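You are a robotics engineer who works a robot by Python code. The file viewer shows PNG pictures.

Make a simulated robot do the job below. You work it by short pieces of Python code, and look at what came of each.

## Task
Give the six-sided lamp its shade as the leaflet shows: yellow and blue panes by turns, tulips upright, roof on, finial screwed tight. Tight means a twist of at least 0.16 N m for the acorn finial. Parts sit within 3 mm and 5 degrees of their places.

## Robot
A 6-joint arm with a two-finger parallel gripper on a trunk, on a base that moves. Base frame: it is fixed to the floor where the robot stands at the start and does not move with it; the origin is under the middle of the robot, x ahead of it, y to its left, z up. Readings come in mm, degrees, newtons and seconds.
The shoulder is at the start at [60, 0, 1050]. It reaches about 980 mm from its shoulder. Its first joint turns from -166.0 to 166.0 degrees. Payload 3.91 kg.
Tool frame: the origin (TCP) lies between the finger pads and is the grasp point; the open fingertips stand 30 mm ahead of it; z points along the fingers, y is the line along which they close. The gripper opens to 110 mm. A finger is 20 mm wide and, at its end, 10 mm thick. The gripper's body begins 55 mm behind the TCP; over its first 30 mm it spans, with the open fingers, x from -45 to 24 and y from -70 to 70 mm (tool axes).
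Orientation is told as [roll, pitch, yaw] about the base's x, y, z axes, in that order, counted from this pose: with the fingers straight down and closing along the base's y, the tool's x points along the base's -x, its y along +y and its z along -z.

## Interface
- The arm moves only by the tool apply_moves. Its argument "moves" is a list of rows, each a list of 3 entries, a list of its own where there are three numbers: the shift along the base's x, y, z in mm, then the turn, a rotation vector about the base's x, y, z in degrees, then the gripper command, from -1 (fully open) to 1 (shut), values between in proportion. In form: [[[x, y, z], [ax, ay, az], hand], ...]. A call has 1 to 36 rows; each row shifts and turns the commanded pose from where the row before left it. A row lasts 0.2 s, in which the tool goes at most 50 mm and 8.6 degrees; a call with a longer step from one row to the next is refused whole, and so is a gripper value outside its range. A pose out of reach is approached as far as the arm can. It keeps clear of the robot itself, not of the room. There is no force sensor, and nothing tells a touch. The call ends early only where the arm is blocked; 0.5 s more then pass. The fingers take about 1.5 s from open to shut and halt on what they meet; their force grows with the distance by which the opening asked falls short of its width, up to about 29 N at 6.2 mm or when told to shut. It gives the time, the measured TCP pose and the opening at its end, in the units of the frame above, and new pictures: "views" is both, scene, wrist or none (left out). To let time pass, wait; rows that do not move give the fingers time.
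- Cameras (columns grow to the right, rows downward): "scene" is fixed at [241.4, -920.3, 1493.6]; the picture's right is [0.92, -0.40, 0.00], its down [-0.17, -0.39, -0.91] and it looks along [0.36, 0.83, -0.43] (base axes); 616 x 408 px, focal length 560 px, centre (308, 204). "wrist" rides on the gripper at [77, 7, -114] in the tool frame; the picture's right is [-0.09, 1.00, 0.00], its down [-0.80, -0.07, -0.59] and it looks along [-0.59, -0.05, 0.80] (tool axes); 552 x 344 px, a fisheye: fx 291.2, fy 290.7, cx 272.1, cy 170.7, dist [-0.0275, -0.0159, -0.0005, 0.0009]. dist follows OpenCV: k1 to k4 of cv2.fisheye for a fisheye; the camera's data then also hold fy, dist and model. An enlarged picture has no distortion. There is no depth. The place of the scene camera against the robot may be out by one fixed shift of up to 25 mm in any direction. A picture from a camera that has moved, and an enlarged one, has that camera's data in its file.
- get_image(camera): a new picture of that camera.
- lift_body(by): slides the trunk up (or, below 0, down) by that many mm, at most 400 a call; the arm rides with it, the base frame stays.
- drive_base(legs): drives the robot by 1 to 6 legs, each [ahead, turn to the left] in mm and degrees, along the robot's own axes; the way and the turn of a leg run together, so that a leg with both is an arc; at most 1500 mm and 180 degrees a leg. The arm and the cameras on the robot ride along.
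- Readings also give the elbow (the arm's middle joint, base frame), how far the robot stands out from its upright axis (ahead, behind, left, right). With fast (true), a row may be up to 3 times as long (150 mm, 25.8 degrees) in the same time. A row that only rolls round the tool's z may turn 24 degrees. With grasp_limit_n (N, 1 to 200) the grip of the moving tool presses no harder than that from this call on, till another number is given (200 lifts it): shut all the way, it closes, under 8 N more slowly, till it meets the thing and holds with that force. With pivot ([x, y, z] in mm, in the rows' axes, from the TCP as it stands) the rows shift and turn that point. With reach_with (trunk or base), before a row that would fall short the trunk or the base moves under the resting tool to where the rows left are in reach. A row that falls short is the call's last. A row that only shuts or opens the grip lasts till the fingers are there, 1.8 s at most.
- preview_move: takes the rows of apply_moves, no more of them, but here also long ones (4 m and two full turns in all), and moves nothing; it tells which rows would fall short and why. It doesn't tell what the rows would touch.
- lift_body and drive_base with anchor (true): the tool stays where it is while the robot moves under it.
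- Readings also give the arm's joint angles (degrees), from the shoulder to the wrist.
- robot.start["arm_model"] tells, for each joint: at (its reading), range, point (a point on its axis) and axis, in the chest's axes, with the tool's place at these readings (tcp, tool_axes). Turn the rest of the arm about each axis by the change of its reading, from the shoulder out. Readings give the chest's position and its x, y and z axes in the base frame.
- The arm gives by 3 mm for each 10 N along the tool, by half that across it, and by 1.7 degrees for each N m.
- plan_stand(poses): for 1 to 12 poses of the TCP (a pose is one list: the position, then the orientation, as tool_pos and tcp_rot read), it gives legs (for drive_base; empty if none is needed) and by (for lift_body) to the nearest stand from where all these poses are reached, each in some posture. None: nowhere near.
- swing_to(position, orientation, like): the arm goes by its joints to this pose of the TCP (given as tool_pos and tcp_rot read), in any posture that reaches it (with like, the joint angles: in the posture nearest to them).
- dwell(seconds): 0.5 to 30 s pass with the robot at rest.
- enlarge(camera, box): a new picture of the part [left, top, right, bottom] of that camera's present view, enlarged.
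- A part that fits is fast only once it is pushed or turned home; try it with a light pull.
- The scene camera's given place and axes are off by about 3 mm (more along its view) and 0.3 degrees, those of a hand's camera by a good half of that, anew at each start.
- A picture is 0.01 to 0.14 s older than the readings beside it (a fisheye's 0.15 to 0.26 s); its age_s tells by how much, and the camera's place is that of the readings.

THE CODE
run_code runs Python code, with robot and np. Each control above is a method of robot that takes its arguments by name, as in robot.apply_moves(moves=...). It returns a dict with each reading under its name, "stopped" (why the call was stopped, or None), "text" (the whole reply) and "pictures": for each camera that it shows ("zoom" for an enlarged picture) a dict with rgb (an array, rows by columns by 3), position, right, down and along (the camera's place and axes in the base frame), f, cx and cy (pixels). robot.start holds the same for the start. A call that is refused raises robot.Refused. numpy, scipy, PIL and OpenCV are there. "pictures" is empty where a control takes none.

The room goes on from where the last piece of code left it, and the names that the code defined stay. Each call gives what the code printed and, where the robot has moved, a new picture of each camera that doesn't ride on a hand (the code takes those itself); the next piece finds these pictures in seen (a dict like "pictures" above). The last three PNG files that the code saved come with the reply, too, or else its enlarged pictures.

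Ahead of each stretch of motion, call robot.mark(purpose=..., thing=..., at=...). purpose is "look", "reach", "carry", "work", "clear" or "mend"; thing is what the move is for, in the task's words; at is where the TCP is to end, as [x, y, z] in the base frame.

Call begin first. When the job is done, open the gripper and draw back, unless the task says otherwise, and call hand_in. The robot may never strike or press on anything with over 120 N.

Request:
begin()

```text
The code runs in /workdir/runs/start0.
time_s: 0.0
tool_pos: [392.2, 195.8, 1149.1]
tcp_rot: [-0.1, 0.0, 0.0]
gripper_width: 109.8
joint angles: [-30.4, -1.6, 0.0, 112.5, 0.0, 69.1, 30.4]
elbow: [84.1, 13.9, 1449.5]
trunk travel left (down, up): [-475.0, 135.0]
robot x, y, heading: [-0.9, 1.2, 0.1]
stands out: [446.0, 260.0, 265.0, 263.0]
chest position: [-0.9, 0.1, 1050.7]
chest axes: [[1.0, 0.0, 0.0], [0.0, 1.0, 0.0], [0.0, 0.0, 1.0]]
at 0 s; pictures: scene
```

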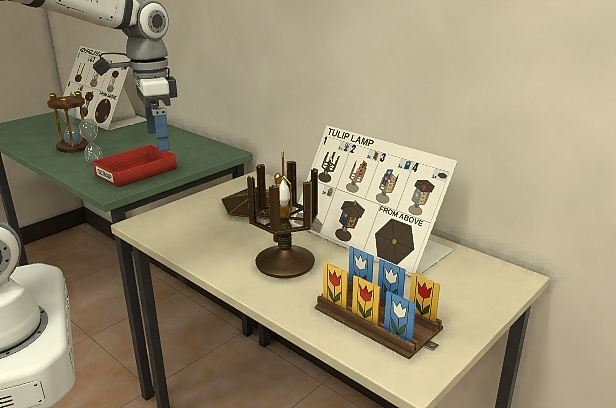

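```python
print({k:v for k,v in robot.start.items() if k not in('pictures','text')})
from PIL import Image
import cv2
def save(p,name):
    Image.fromarray(p['rgb']).save(name)
def cam(p): return {k:(v) for k,v in p.items() if k!='rgb'}
z=robot.enlarge(camera='scene',box=[305,115,465,285]); p=z['pictures']['zoom']; save(p,'z1.png'); print(cam(p),p['rgb'].shape)
z=robot.enlarge(camera='scene',box=[210,140,340,290]); p=z['pictures']['zoom']; save(p,'z2.png'); Zl=p
z=robot.enlarge(camera='scene',box=[305,235,455,370]); p=z['pictures']['zoom']; save(p,'z3.png'); Zr=p
```

```text
{'stopped': None, 'time_s': 0.0, 'tool_pos': [392.2, 195.8, 1149.1], 'tcp_rot': [-0.1, 0.0, 0.0], 'gripper_width': 109.8, 'joint angles': [-30.4, -1.6, 0.0, 112.5, 0.0, 69.1, 30.4], 'elbow': [84.1, 13.9, 1449.5], 'trunk travel left (down, up)': [-475.0, 135.0], 'robot x, y, heading': [-0.9, 1.2, 0.1], 'stands out': [446.0, 260.0, 265.0, 263.0], 'chest position': [-0.9, 0.1, 1050.7], 'chest axes': [[1.0, 0.0, 0.0], [0.0, 1.0, 0.0], [0.0, 0.0, 1.0]], 'arm_model': {'at': [-30.37, -1.56, 0.0, 112.49, -0.01, 69.08, 30.37], 'range': [[-164.0, 164.0], [-84.0, 118.0], [0.0, 0.0], [2.0, 147.0], [-164.0, 164.0], [-115.0, 115.0], [-172.0, 172.0]], 'point': [[60.0, 0.0, -159.8], [60.0, 0.0, 0.2], [57.1, -1.7, 120.1], [83.1, 13.5, 401.0], [190.2, 76.3, 394.1], [392.9, 195.1, 304.2], [392.9, 195.1, 234.2]], 'axis': [[0.0, 0.0, -1.0], [-0.5056, 0.8628, 0.0], [0.0, 0.0, 0.0], [-0.5056, 0.8628, 0.0], [0.8059, 0.4723, -0.3571], [-0.5057, 0.8627, -0.0001], [0.0, -0.0001, -1.0]], 'slides': [False, False, False, False, False, False, False], 'tcp': [392.9, 195.1, 99.2], 'tool_axes': [[-1.0, 0.0, 0.0], [0.0, 1.0, -0.0001], [0.0, -0.0001, -1.0]]}}
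{'position': array([ 241.4, -920.3, 1493.6]), 'right': array([ 0.917 , -0.3989,  0.    ]), 'down': array([-0.1697, -0.39  , -0.9051]), 'along': array([ 0.3611,  0.8299, -0.4253]), 'f': 1345.2, 'cx': 123.2, 'cy': 213.6, 'age_s': 0.099} (408, 616, 3)
at 0 s; pictures: z1.png, z2.png, z3.png
```

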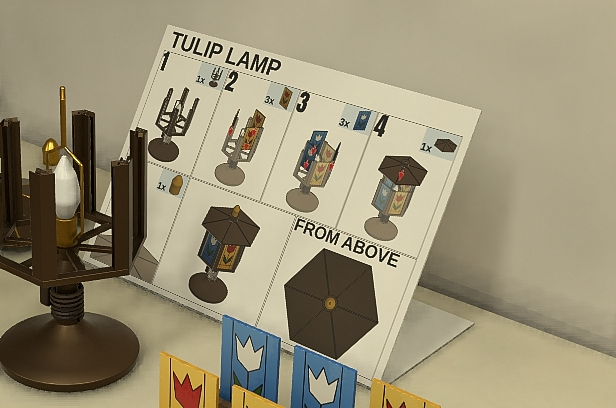

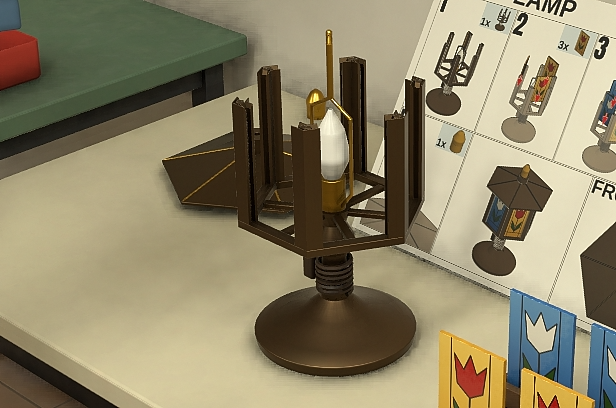

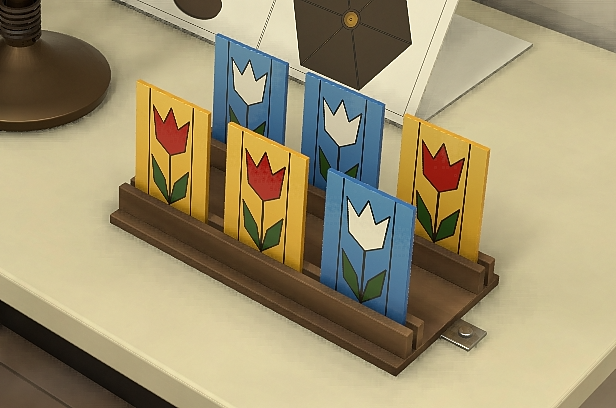

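```python
def zoom(box,name,camera='scene'):
    z=robot.enlarge(camera=camera,box=box); p=z['pictures']['zoom']; save(p,name); return p
A1=zoom([315,135,400,200],'z1.png')
A2=zoom([375,150,455,220],'z2.png')
A3=zoom([305,180,385,250],'z3.png')
```

```text
at 0 s; pictures: z1.png, z2.png, z3.png
```

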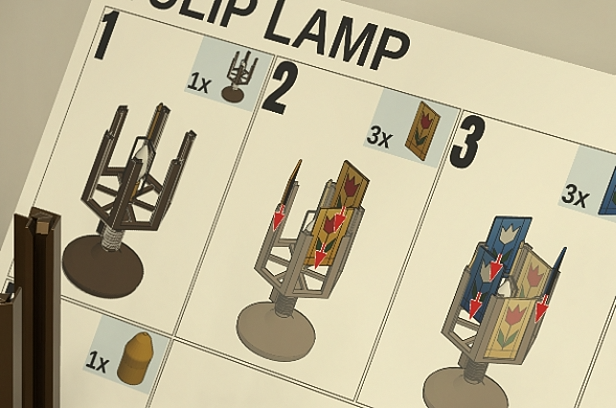

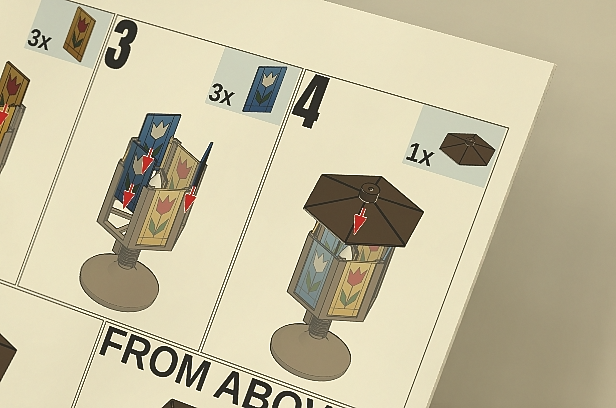

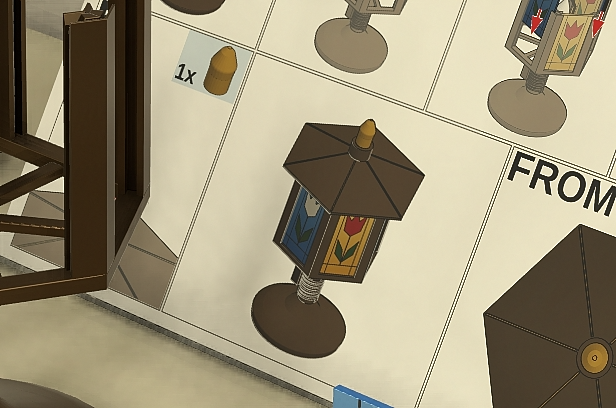

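```python
B1=zoom([240,145,330,205],'z1.png')
B2=zoom([240,190,330,250],'z2.png')
B3=zoom([210,165,300,230],'z3.png')
```

```text
at 0 s; pictures: z1.png, z2.png, z3.png
```

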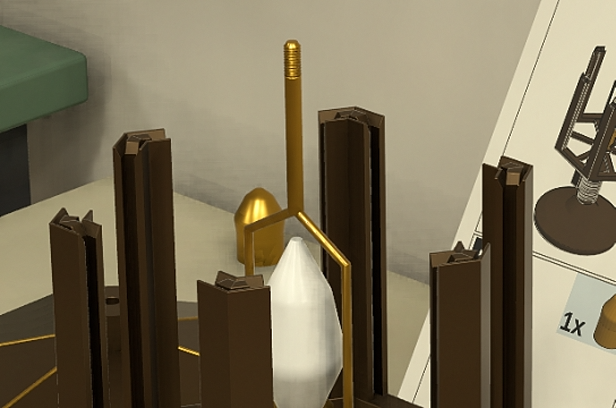

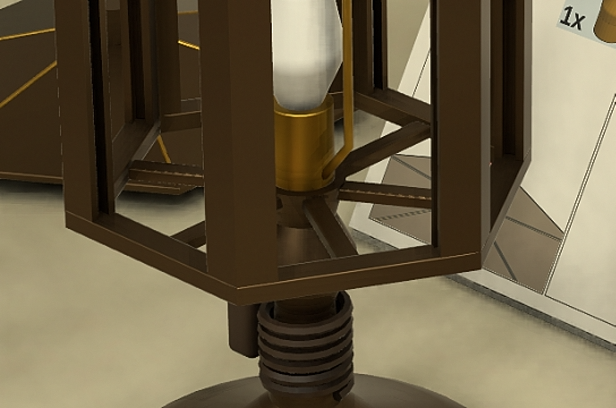

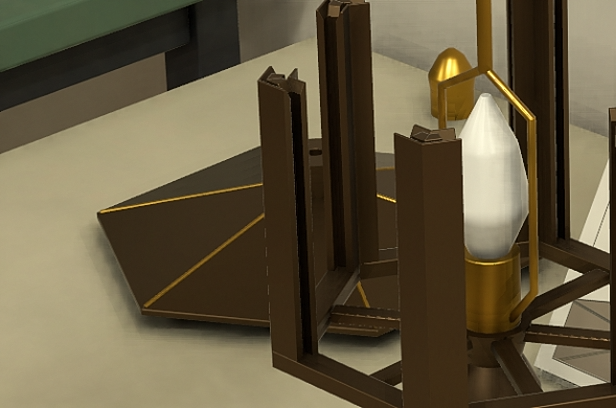

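```python
r=robot.get_image(camera='wrist'); W0=r['pictures']['wrist']; print(cam(W0)); 
Image.fromarray(W0['rgb']).resize((1104,688),Image.LANCZOS).save('w.png')
S0=robot.get_image(camera='scene')['pictures']['scene']; print(cam(S0))
Image.fromarray(S0['rgb']).resize((1232,816),Image.LANCZOS).save('s.png')
```

```text
{'position': array([ 315.1,  201.8, 1261.8]), 'right': array([8.730e-02, 9.962e-01, 4.000e-04]), 'down': array([ 0.8   , -0.0705,  0.5958]), 'along': array([ 0.5936, -0.0516, -0.8031]), 'f': 291.2, 'cx': 272.1, 'cy': 170.7, 'fy': 290.7, 'dist': array([-0.0275, -0.0159, -0.0005,  0.0009]), 'model': 'fisheye', 'age_s': 0.231}
{'position': array([ 241.4, -920.3, 1493.6]), 'right': array([ 0.917 , -0.3989,  0.    ]), 'down': array([-0.1697, -0.39  , -0.9051]), 'along': array([ 0.3611,  0.8299, -0.4253]), 'f': 560.5, 'cx': 308.0, 'cy': 204.0, 'age_s': 0.099}
at 0 s; pictures: w.png, s.png
```

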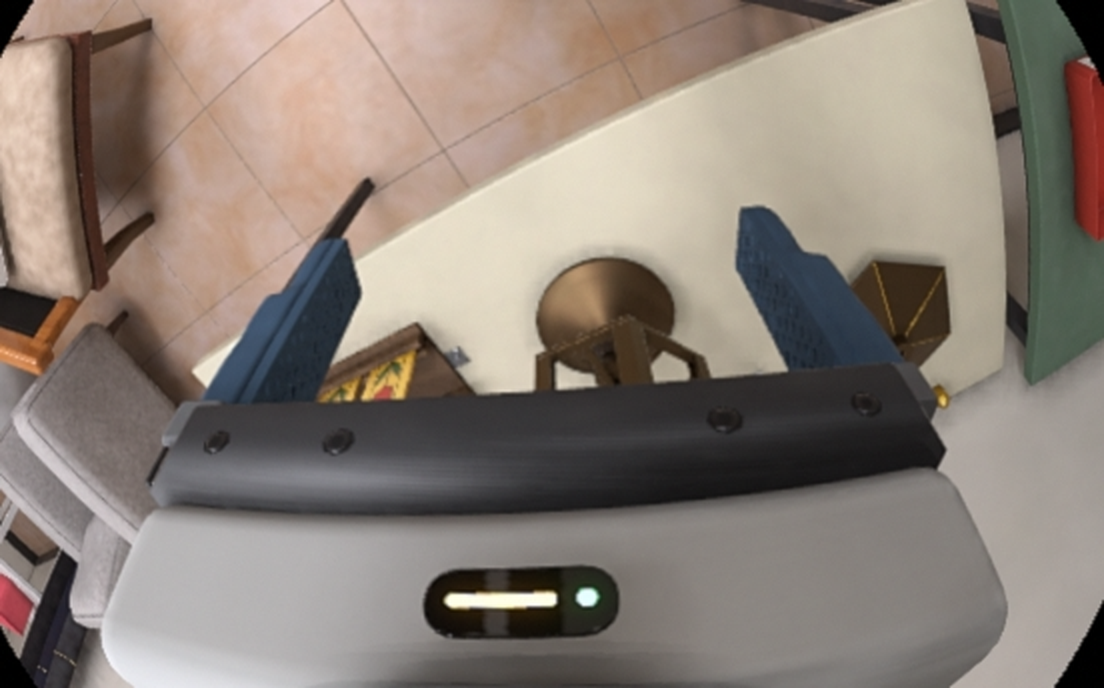

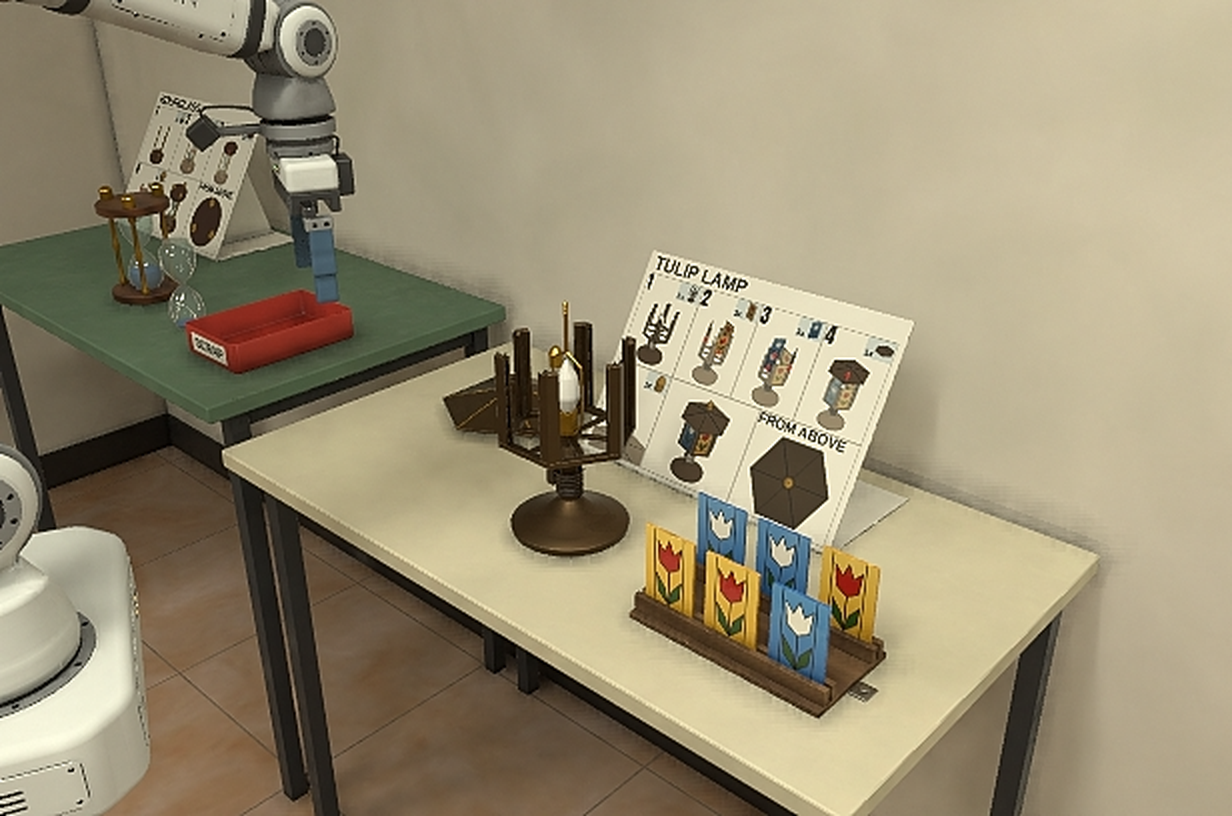

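```python
from scipy.spatial.transform import Rotation as Rot
from scipy.optimize import least_squares
np.set_printoptions(precision=2,suppress=True,linewidth=150)
def camR(p):
    M=np.array([p['right'],p['down'],p['along']],float)
    U,_,Vt=np.linalg.svd(M); return U@Vt
def ray(p,u,v):
    x=(u-p['cx'])/p['f']; y=(v-p['cy'])/p.get('fy',p['f'])
    if p.get('model')=='fisheye':
        td=np.hypot(x,y); k=p['dist']; t=td
        for i in range(20):
            t=td/(1+k[0]*t**2+k[1]*t**4+k[2]*t**6+k[3]*t**8)
        d=np.array([np.sin(t)*x/max(td,1e-9),np.sin(t)*y/max(td,1e-9),np.cos(t)])
    else:
        d=np.array([x,y,1.]); d/=np.linalg.norm(d)
    return np.array(p['position'],float),camR(p).T@d
def proj(p,X):
    X=np.atleast_2d(np.array(X,float)); c=(X-np.array(p['position']))@camR(p).T
    if p.get('model')=='fisheye':
        r=np.hypot(c[:,0],c[:,1]); t=np.arctan2(r,c[:,2]); k=p['dist']
        td=t*(1+k[0]*t**2+k[1]*t**4+k[2]*t**6+k[3]*t**8)
        x=td*c[:,0]/np.maximum(r,1e-9); y=td*c[:,1]/np.maximum(r,1e-9)
    else:
        x=c[:,0]/c[:,2]; y=c[:,1]/c[:,2]
    return np.stack([x*p['f']+p['cx'],y*p.get('fy',p['f'])+p['cy']],1)
def onz(p,u,v,z):
    o,d=ray(p,u,v); return o+d*(z-o[2])/d[2]
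def tri(obs):
    A=np.zeros((3,3)); b=np.zeros(3); rs=[ray(*o) for o in obs]
    for o,d in rs:
        M=np.eye(3)-np.outer(d,d); A+=M; b+=M@o
    X=np.linalg.solve(A,b)
    return X,[round(float(np.linalg.norm(np.cross(X-o,d))),1) for o,d in rs]
print('base',tri([(W0,303,157),(S0,285,262)]))
print('rack corner',tri([(W0,208,162),(S0,315,307)]))
print('table corner near-left',tri([(W0,482,-1),(S0,111.5,226)]))
print('finial',tri([(W0,470,198),(S0,279,177)]))
print('roof corner',tri([(W0,472,133),(S0,221.5,199.5)]))
print('roof corner',tri([(W0,437.5,131),(S0,228,214)]))
Wz=zoom([150,100,400,220],'z1.png','wrist'); print(cam(Wz))
Wz2=zoom([400,110,500,220],'z2.png','wrist')
Z3=zoom([130,70,200,160],'z3.png')
```

```text
base (array([675.72, 238.53, 743.34]), [6.8, 6.8])
rack corner (array([667.45,  29.36, 744.68]), [5.3, 5.3])
table corner near-left (array([295.86, 641.06, 739.68]), [0.6, 0.6])
finial (array([849.3 , 737.8 , 757.76]), [9.7, 9.7])
roof corner (array([627.55, 660.82, 751.82]), [5.2, 5.2])
roof corner (array([617.1 , 548.38, 754.48]), [4.1, 4.1])
{'position': array([ 315.1,  201.8, 1261.8]), 'right': array([0.09, 1.  , 0.  ]), 'down': array([ 0.8 , -0.07,  0.6 ]), 'along': array([ 0.59, -0.05, -0.8 ]), 'f': 584.4, 'cx': 268.4, 'cy': 300.3, 'age_s': 0.231}
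at 0 s; pictures: z1.png, z2.png, z3.png
```

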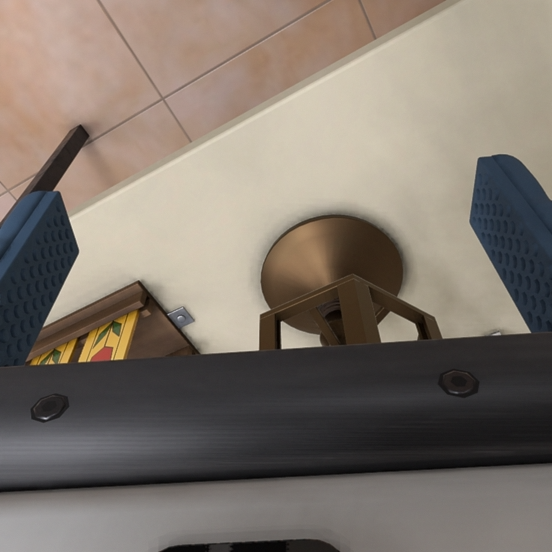

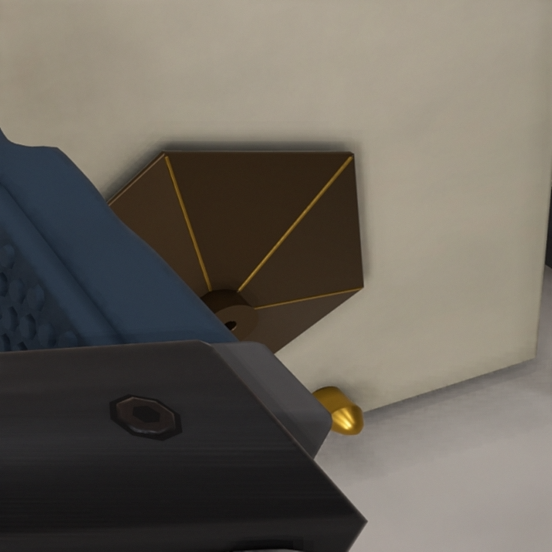

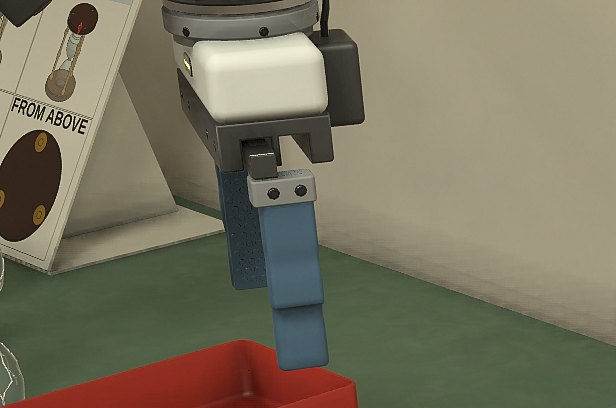

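```python
from PIL import ImageDraw
def overlay(p,pts=None,lines=None,name='o.png',s=2,crop=None):
    im=Image.fromarray(p['rgb']); im=im.resize((im.width*s,im.height*s),Image.BICUBIC); d=ImageDraw.Draw(im)
    if pts is not None:
        for q in proj(p,pts):
            x,y=(q+0.5)*s-0.5; d.ellipse([x-2,y-2,x+2,y+2],outline=(255,0,255))
    if lines is not None:
        for L in lines:
            q=(proj(p,L)+0.5)*s-0.5; d.line([tuple(a) for a in q],fill=(0,255,255),width=1)
    if crop: im=im.crop([c*s for c in crop])
    im.save(name)
T=np.array([392.2,195.8,1149.1])
pts=[T+[a,b,-30] for a in(-10,10) for b in(-65,-55,55,65)]
print(proj(Z3,pts))
overlay(Z3,pts,name='o.png')
for n,(u,v) in dict(tnl=(111.5,226),tfr=(550,278),tnr=(430,408),rack_nl=(315,307),rack_nr=(410,358),rack_fr=(443,328),leaf_r=(417,275),leaf_l=(296,228),leafback=(454,249)).items():
    print(n,onz(S0,u,v,740))
print('leaflet top')
for z in (950,1000): print(onz(S0,327,125,z),onz(S0,457,160,z))
```

```text
[[275.05 384.82]
 [270.94 377.43]
 [229.54 302.98]
 [226.09 296.78]
 [322.33 378.38]
 [317.89 371.09]
 [273.14 297.58]
 [269.41 291.45]]
tnl [295.25 640.58 740.  ]
tfr [1257.52  -81.78  740.  ]
tnr [ 739.57 -320.04  740.  ]
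rack_nl [676.19  39.21 740.  ]
rack_nr [ 779.59 -193.32  740.  ]
rack_fr [ 897.25 -140.17  740.  ]
leaf_r [964.22  60.78 740.  ]
leaf_l [784.07 414.19 740.  ]
leafback [1128.68  131.02  740.  ]
leaflet top
[1001.03  670.61  950.  ] [1189.94  237.45  950.  ]
[ 931.16  524.28 1000.  ] [1102.7   130.96 1000.  ]
at 0 s; pictures: o.png
```

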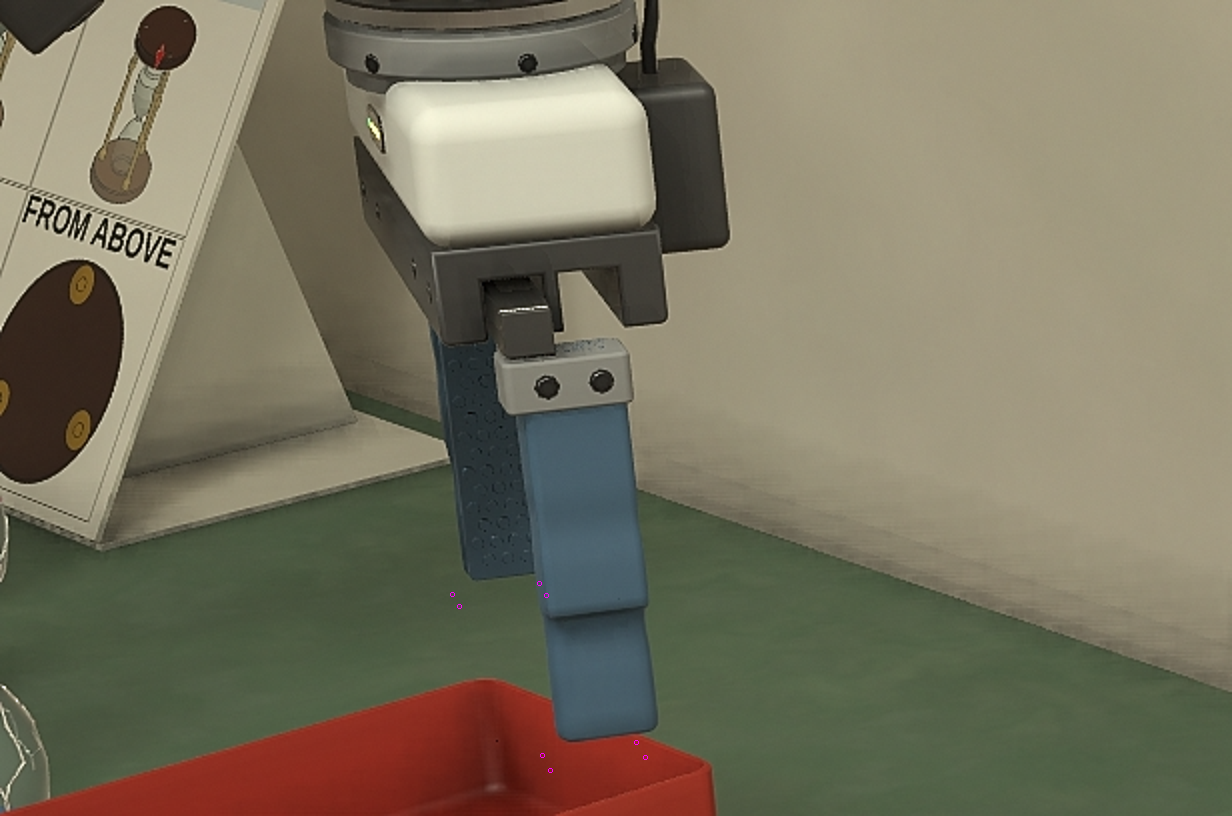

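```python
def up(p,name,s=2,crop=None,grid=None,gain=1.0):
    a=p['rgb']
    if gain!=1.0: a=(255*(a/255.)**(1/gain)).astype(np.uint8)
    im=Image.fromarray(a)
    x0=y0=0
    if crop: im=im.crop(crop); x0,y0=crop[:2]
    w,h=im.size
    im=im.resize((w*s,h*s),Image.BICUBIC)
    if grid:
        d=ImageDraw.Draw(im)
        for x in range((x0//grid+1)*grid,x0+w,grid):
            X=(x-x0+.5)*s-.5; d.line([X,0,X,8],fill=(255,255,0)); d.text((X+2,8),str(x),fill=(255,255,0))
        for y in range((y0//grid+1)*grid,y0+h,grid):
            Y=(y-y0+.5)*s-.5; d.line([0,Y,8,Y],fill=(255,255,0)); d.text((10,Y-5),str(y),fill=(255,255,0))
    im.save(name)
up(B1,'z1.png',2,gain=1.5); up(B2,'z2.png',2,gain=1.5)
B4=zoom([245,225,325,285],'z3.png'); up(B4,'z3.png',2,gain=1.5)
print(cam(B1),cam(B2),cam(B4))
```

```text
{'position': array([ 241.4, -920.3, 1493.6]), 'right': array([ 0.92, -0.4 ,  0.  ]), 'down': array([-0.17, -0.39, -0.91]), 'along': array([ 0.36,  0.83, -0.43]), 'f': 3811.3, 'cx': 464.4, 'cy': 401.2, 'age_s': 0.099} {'position': array([ 241.4, -920.3, 1493.6]), 'right': array([ 0.92, -0.4 ,  0.  ]), 'down': array([-0.17, -0.39, -0.91]), 'along': array([ 0.36,  0.83, -0.43]), 'f': 3811.3, 'cx': 464.4, 'cy': 95.2, 'age_s': 0.099} {'position': array([ 241.4, -920.3, 1493.6]), 'right': array([ 0.92, -0.4 ,  0.  ]), 'down': array([-0.17, -0.39, -0.91]), 'along': array([ 0.36,  0.83, -0.43]), 'f': 3811.3, 'cx': 464.4, 'cy': -142.8, 'age_s': 0.099}
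at 0 s; pictures: z1.png, z2.png, z3.png
```

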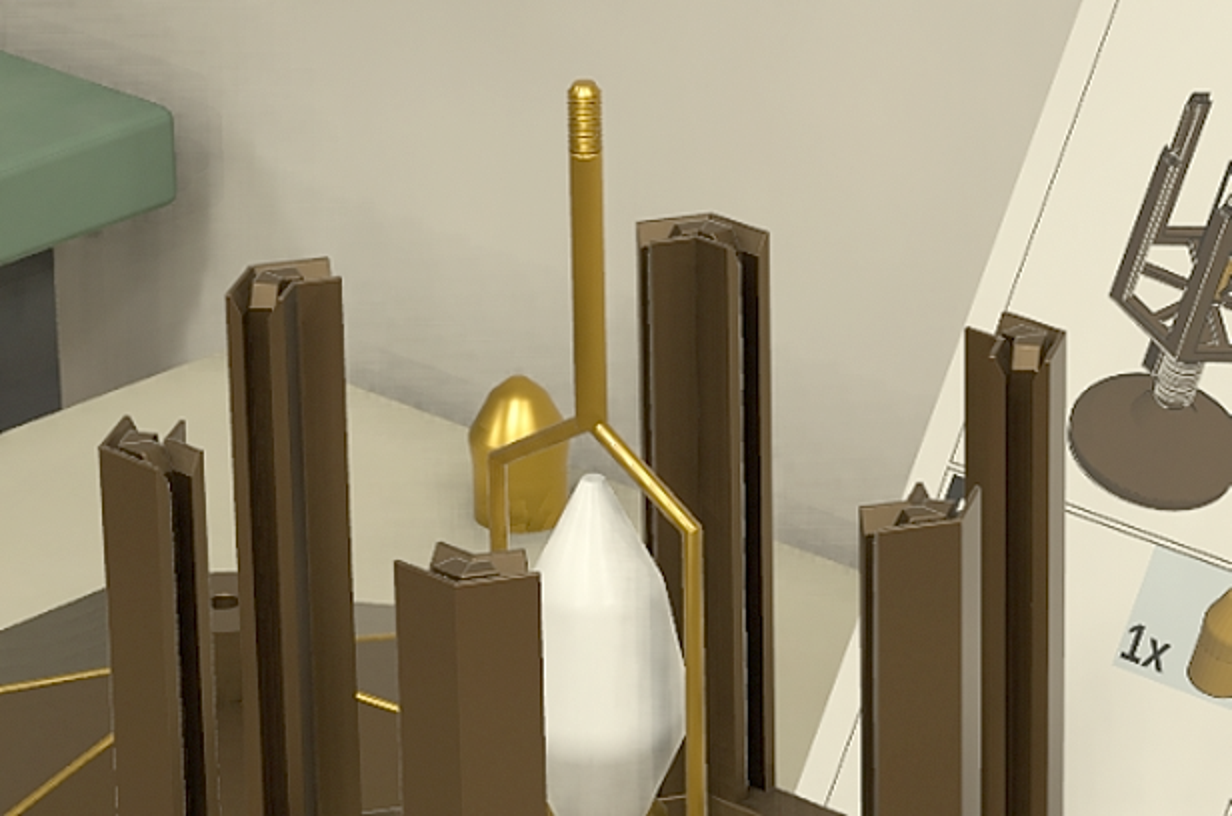

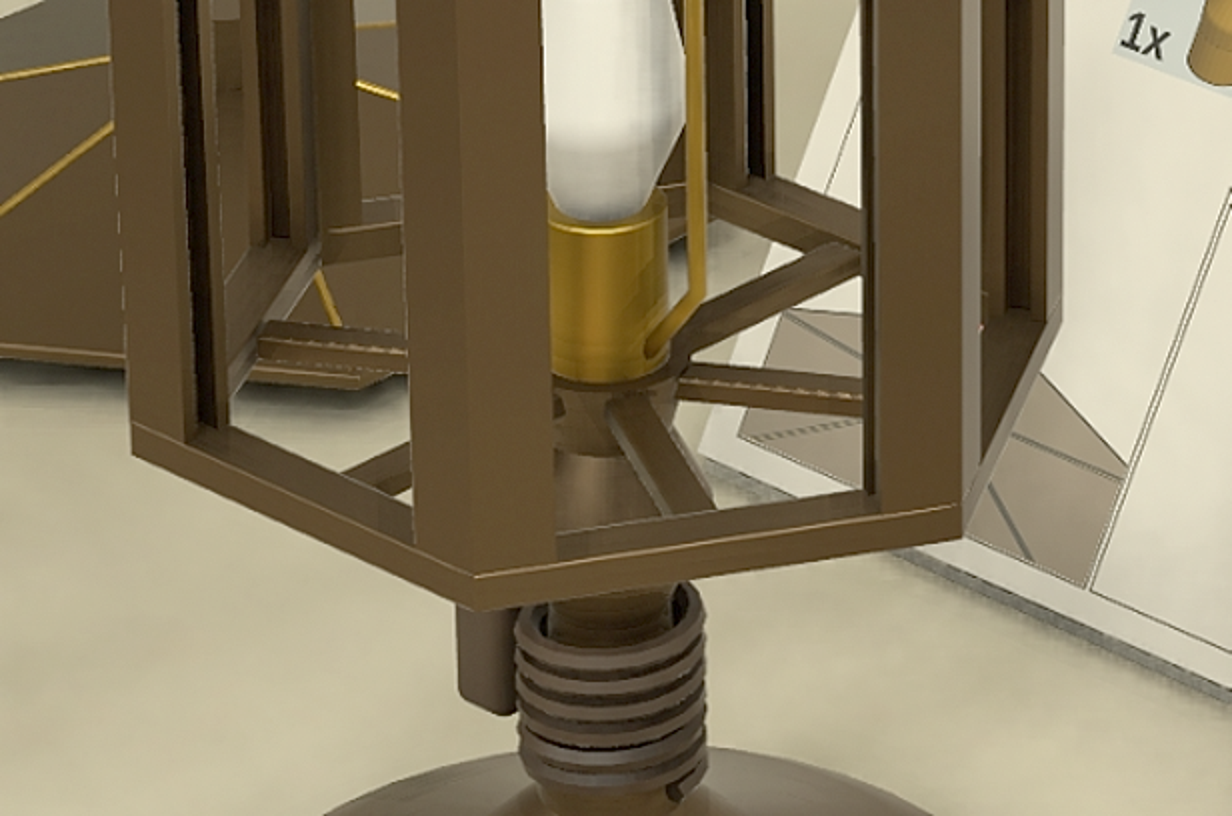

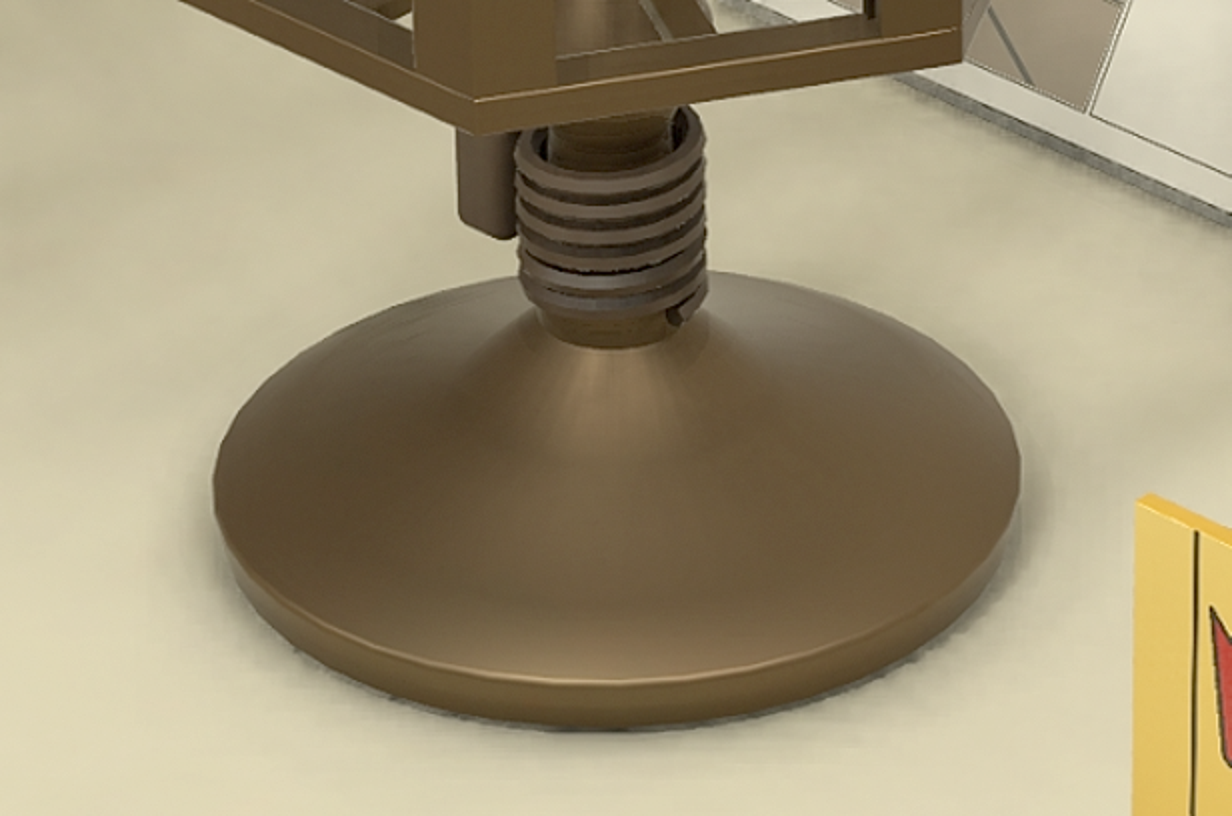

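```python
def h2(x,y): return ((x+.5)/2-.5,(y+.5)/2-.5)
def shifted(p,d):
    q=dict(p); q['position']=np.array(p['position'])+d; return q
def corner(c,R,th,k,z): a=np.radians(th+60*k); return np.array([c[0]+R*np.cos(a),c[1]+R*np.sin(a),z])
# k: 0 left(ish), 1 near, 2 right-near, 3 right-far, 4 far, 5 far-left (CCW from above)
ringtop={0:h2(132,424),1:h2(476,577),2:h2(961,505)}
ringbot={0:h2(133,455),1:h2(477,610),2:h2(962,535),3:h2(1061,322)}
posttop={0:h2(99,449),1:h2(456,587),2:h2(963,519),3:h2(1064,331),4:h2(710,213),5:h2(248,265)}
up(Wz,'z1.png',4,crop=[240,190,480,370],gain=1.5)
def res(x):
    cx,cy,R,th,zb,zr,zt,zrod=x[:8]; d=x[8:11]; r=[]
    for k,q in ringtop.items(): r+=list(proj(shifted(B2,d),corner((cx,cy),R,th,k,zr))[0]-q)
    for k,q in ringbot.items(): r+=list(proj(shifted(B2,d),corner((cx,cy),R,th,k,zb))[0]-q)
    for k,q in posttop.items(): r+=list(proj(shifted(B1,d),corner((cx,cy),R,th,k,zt))[0]-q)
    r+=list(proj(shifted(B1,d),[cx,cy,zrod])[0]-h2(584,82))
    for k,q in {0:(353,274),1:(260,315),5:(433,316)}.items(): r+=list(proj(Wz,corner((cx,cy),R,th,k,zb))[0]-q)
    r+=list(0.5*(proj(shifted(Z3,d),T+[0,-65,-30])[0]-[304.5,367.5]))
    r+=list(d/15)
    return np.array(r)
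s=least_squares(res,[675,238,85,190,850,856,980,1040,0,0,0]); print(s.x, s.fun)
X0=s.x
```

```text
[ 670.68  237.87   85.71  174.33  869.57  875.74  986.6  1042.18   -1.48   22.68  -15.48] [-1.23 -0.69 -0.09  0.48  0.37  0.26 -0.94 -0.45 -0.13  0.2  -0.16  1.26 -0.7  -0.14  0.58 -0.95  1.22 -1.73 -0.02  0.43  0.24  0.44 -0.41  0.87
 -0.15  1.04  0.43 -0.01 -0.87  0.86  0.27  0.72  1.06  1.26  1.89 -2.09 -0.1   1.51 -1.03]
at 0 s; pictures: z1.png
```

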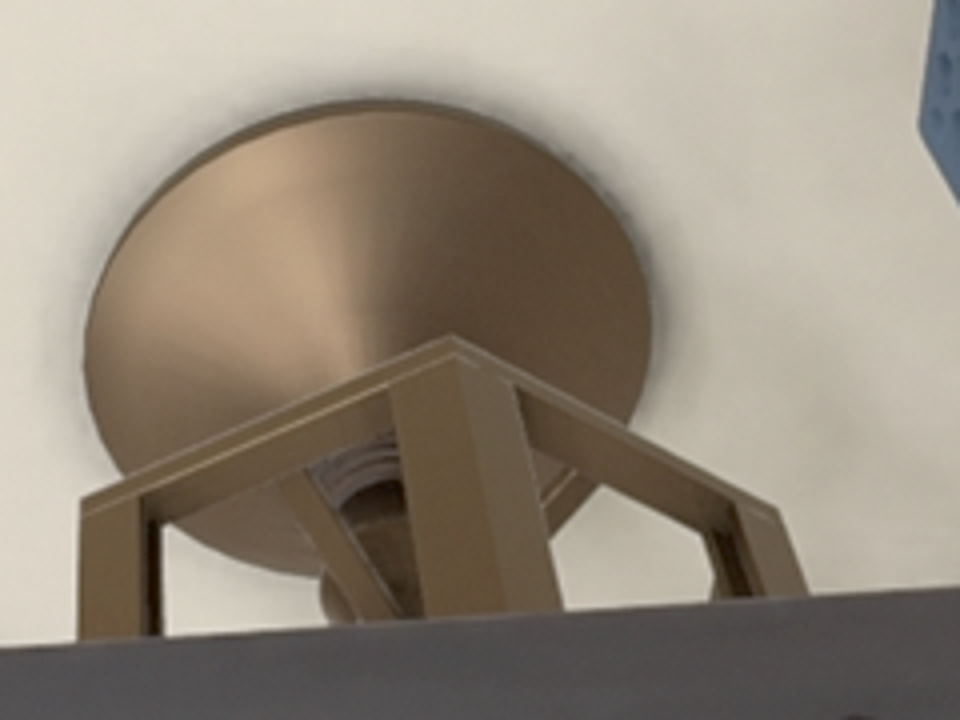

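```python
R1=zoom([318,240,410,301],'z1.png'); up(R1,'z1.png',2)
R2=zoom([360,255,452,316],'z2.png'); up(R2,'z2.png',2)
R3=zoom([350,300,450,366],'z3.png'); up(R3,'z3.png',2,gain=1.3)
```

```text
at 0 s; pictures: z1.png, z2.png, z3.png
```

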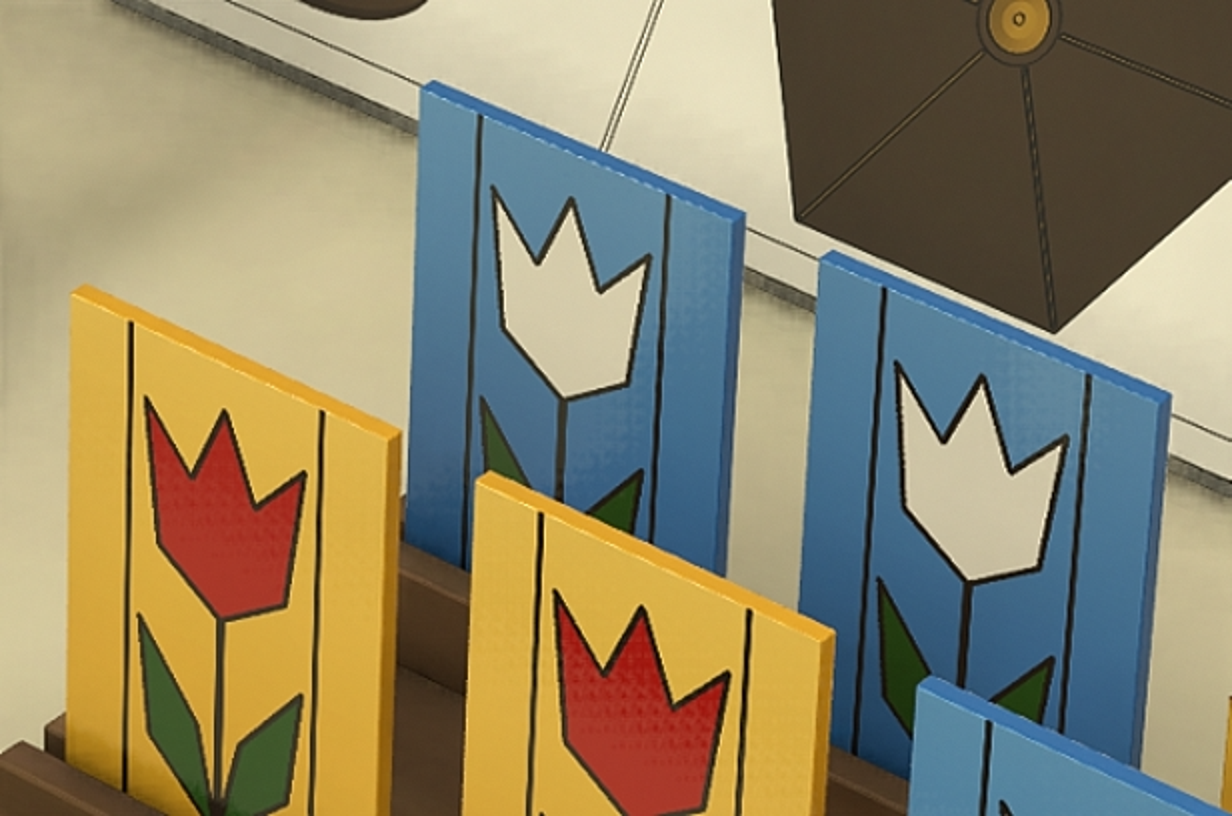

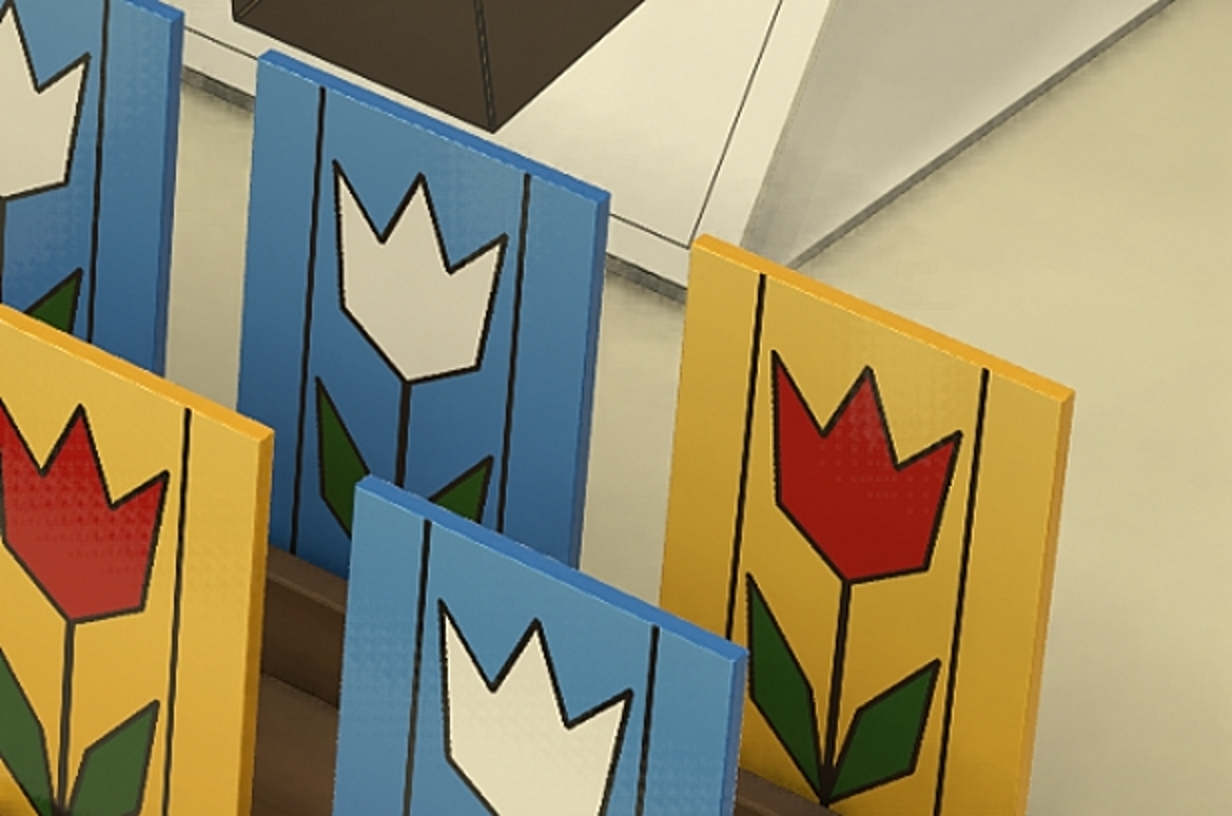

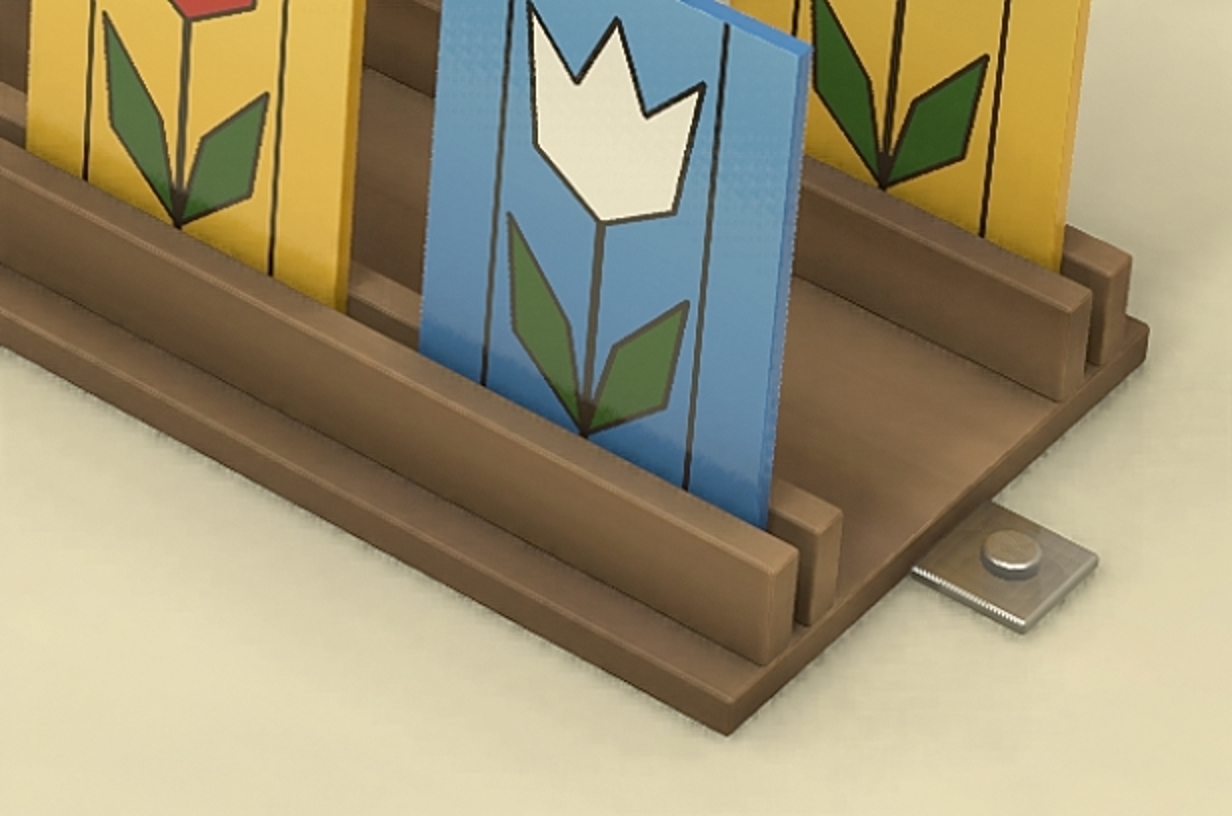

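```python
d=X0[8:11]; C=X0[:2].copy()
def sh(p): return shifted(p,d)
# base radius
o,r1=ray(sh(B4),*h2(214,490)); o,r2=ray(sh(B4),*h2(1021,465))
def dist_axis(o,r,c): 
    n=np.array([-r[1],r[0]]); n/=np.linalg.norm(n); return (c-o[:2])@n
print('base r',dist_axis(o,r1,C),dist_axis(o,r2,C))
rb=(abs(dist_axis(o,r1,C))+abs(dist_axis(o,r2,C)))/2
for z in (730,735,740,745): print(z,np.linalg.norm(onz(sh(B4),*h2(617,727),z)[:2]-C))
o,r1=ray(sh(B1),*h2(570,200)); o,r2=ray(sh(B1),*h2(603,200)); print('rod',dist_axis(o,r1,C),dist_axis(o,r2,C))
print('rack corner', tri([(Wz,140,280),(sh(Zr),110,222)]))
for z in (735,740):
    print(z,onz(sh(R3),*h2(727,736),z),onz(sh(R3),*h2(1145,360),z),onz(sh(Zr),110,222,z))
```

```text
base r -73.66313691177993 74.88667795457046
730 49.246239548755305
735 57.03332379076628
740 64.82051972574764
745 72.6077914164468
rod -2.9212492361830877 2.66693022072863
rack corner (array([659.87,  33.01, 743.28]), [0.6, 0.6])
735 [ 766.24 -183.85  735.  ] [ 884.3  -131.22  735.  ] [665.35  43.97 735.  ]
740 [ 762.7  -188.65  740.  ] [ 879.97 -136.37  740.  ] [662.49  37.64 740.  ]
at 0 s; pictures: none, as the robot has not moved
```

```python
ZT=745.5
th=24.3; F=np.array([np.cos(np.radians(th)),np.sin(np.radians(th)),0]); L=np.array([-F[1],F[0],0]); UP=np.array([0,0,1.])
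def tf(X): X=np.array(X); return np.array([X@F,X@L,X[2]])
def onplane(p,u,v,n,c):
    o,r=ray(p,u,v); return o+r*(c-o@n)/(r@n)
c0=onz(sh(R3),*h2(727,736),ZT); print('corner',tf(c0), tf(onz(sh(R3),*h2(1145,360),ZT)),tf(onz(sh(Zr),110,222,ZT)))
top=onplane(sh(R3),*h2(729,707),L,c0@L); print('plate top',tf(top))
for q in [(765,666),(793,643),(808,627),(835,606),(1061,402),(1085,384),(1100,366),(1126,347)]:
    print(q,tf(onz(sh(R3),*h2(*q),top[2])))
e=onz(sh(R3),*h2(765,666),top[2])
print('rail top',tf(onplane(sh(R3),*h2(770,574),L,e@L)),tf(onplane(sh(R3),*h2(797,550),L,e@L)),tf(onplane(sh(R3),*h2(813,528),L,e@L)))
PT={'Y1':(R1,(71,294),(388,441),(401,431),(83,285)),'Y2':(R1,(477,480),(822,641),(835,631),(489,470)),'B3':(R2,(356,484),(735,661),(747,650),(368,475)),
    'B1':(R1,(421,88),(734,221),(746,213),(433,80)),'B2':(R1,(819,259),(1160,403),(1172,394),(831,250)),'Y3':(R2,(693,243),(1062,400),(1075,390),(705,234))}
for z in (860,865):
  for n,v in PT.items(): print(z,n,[tf(onz(sh(v[0]),*h2(*q),z))[:2] for q in v[1:]])
print('lamp',tf([*C,0]))
print('finial',tri([(Wz2,352,425),(sh(B1),*h2(520,378))]))
print('roof hole',tri([(Wz2,230,325),(sh(B1),*h2(224,602))]))
print('roof c',tri([(Wz2,353,157),(sh(B3),100,212)]),tri([(Wz2,167,156),(sh(B3),145,307)]))
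```

```text
corner [ 611.77 -489.01  745.5 ] [ 739.2  -489.62  745.5 ] [ 613.55 -243.38  745.5 ]
plate top [ 611.51 -489.01  751.43]
(765, 666) [ 623.5  -487.92  751.43]
(793, 643) [ 631.14 -488.22  751.43]
(808, 627) [ 636.02 -487.91  751.43]
(835, 606) [ 643.25 -488.35  751.43]
(1061, 402) [ 712.74 -488.4   751.43]
(1085, 384) [ 719.61 -488.91  751.43]
(1100, 366) [ 725.52 -488.31  751.43]
(1126, 347) [ 732.95 -488.93  751.43]
rail top [ 622.19 -487.92  770.43] [ 629.95 -487.92  770.44] [ 634.33 -487.92  772.12]
860 Y1 [array([ 631.09, -251.9 ]), array([ 630.82, -316.43]), array([ 634.41, -316.12]), array([ 634.46, -251.51])]
860 Y2 [array([ 631.26, -333.39]), array([ 630.76, -397.95]), array([ 634.2 , -397.83]), array([ 634.72, -333.  ])]
860 B3 [array([ 630.86, -414.93]), array([ 630.33, -479.7 ]), array([ 633.72, -479.51]), array([ 633.95, -414.89])]
860 B1 [array([ 720.5 , -251.89]), array([ 720.28, -316.45]), array([ 723.64, -316.38]), array([ 723.98, -251.69])]
860 B2 [array([ 719.74, -333.63]), array([ 719.76, -398.21]), array([ 723.23, -398.13]), array([ 723.33, -333.41])]
860 Y3 [array([ 719.62, -415.51]), array([ 719.36, -479.8 ]), array([ 723.02, -479.85]), array([ 723.06, -415.46])]
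865 Y1 [array([ 624.76, -257.28]), array([ 624.5 , -321.28]), array([ 628.06, -320.97]), array([ 628.11, -256.89])]
865 Y2 [array([ 624.93, -338.11]), array([ 624.44, -402.15]), array([ 627.85, -402.03]), array([ 628.36, -337.73])]
865 B3 [array([ 624.54, -418.99]), array([ 624.01, -483.23]), array([ 627.37, -483.05]), array([ 627.61, -418.95])]
865 B1 [array([ 713.45, -257.27]), array([ 713.23, -321.3 ]), array([ 716.57, -321.23]), array([ 716.9 , -257.07])]
865 B2 [array([ 712.7 , -338.34]), array([ 712.71, -402.4 ]), array([ 716.16, -402.32]), array([ 716.26, -338.13])]
865 Y3 [array([ 712.58, -419.56]), array([ 712.32, -483.33]), array([ 715.95, -483.39]), array([ 715.99, -419.52])]
lamp [709.15 -59.2    0.  ]
finial (array([836.89, 729.58, 776.93]), [3.1, 3.1])
roof hole (array([717.11, 595.02, 794.45]), [0.7, 0.7])
roof c (array([625.86, 661.01, 751.9 ]), [0.3, 0.3]) (array([615.71, 548.36, 751.98]), [0.7, 0.7])
at 0 s; pictures: none, as the robot has not moved
```

```python
def bf(f,l,z=0): return f*F+l*L+z*UP
poses=[[*bf(722,-447,870),0,0,114.3],[*bf(633,-283,870),0,0,114.3],[*bf(640,-59,1115),0,0,114.3],[*bf(779,-59,1115),0,0,114.3],[*bf(898,247,815),0,0,24.3],[*bf(1063,320,785),0,0,24.3],[*bf(709,-59,1130),0,0,24.3]]
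poses=[[float(a) for a in p] for p in poses]
print(robot.plan_stand(poses=poses)['text'])
print(robot.plan_stand(poses=poses[:4])['text'])
Q=zoom([0,190,200,408],'z1.png')
lines=[]
for z in (300,400,500,600,740):
    for r in (150,260):
        a=np.linspace(0,2*np.pi,60); lines.append(np.stack([r*np.cos(a),r*np.sin(a),z+0*a],1))
overlay(sh(Q),lines=[lines[1],lines[6]],name='o.png')
```

```text
legs: [[0.0, 45.0], [424.3, 0.0], [0.0, -45.0]]
by: 0.0
legs: [[225.0, 0.0]]
by: 0.0
at 0 s; pictures: scene, z1.png, o.png
```

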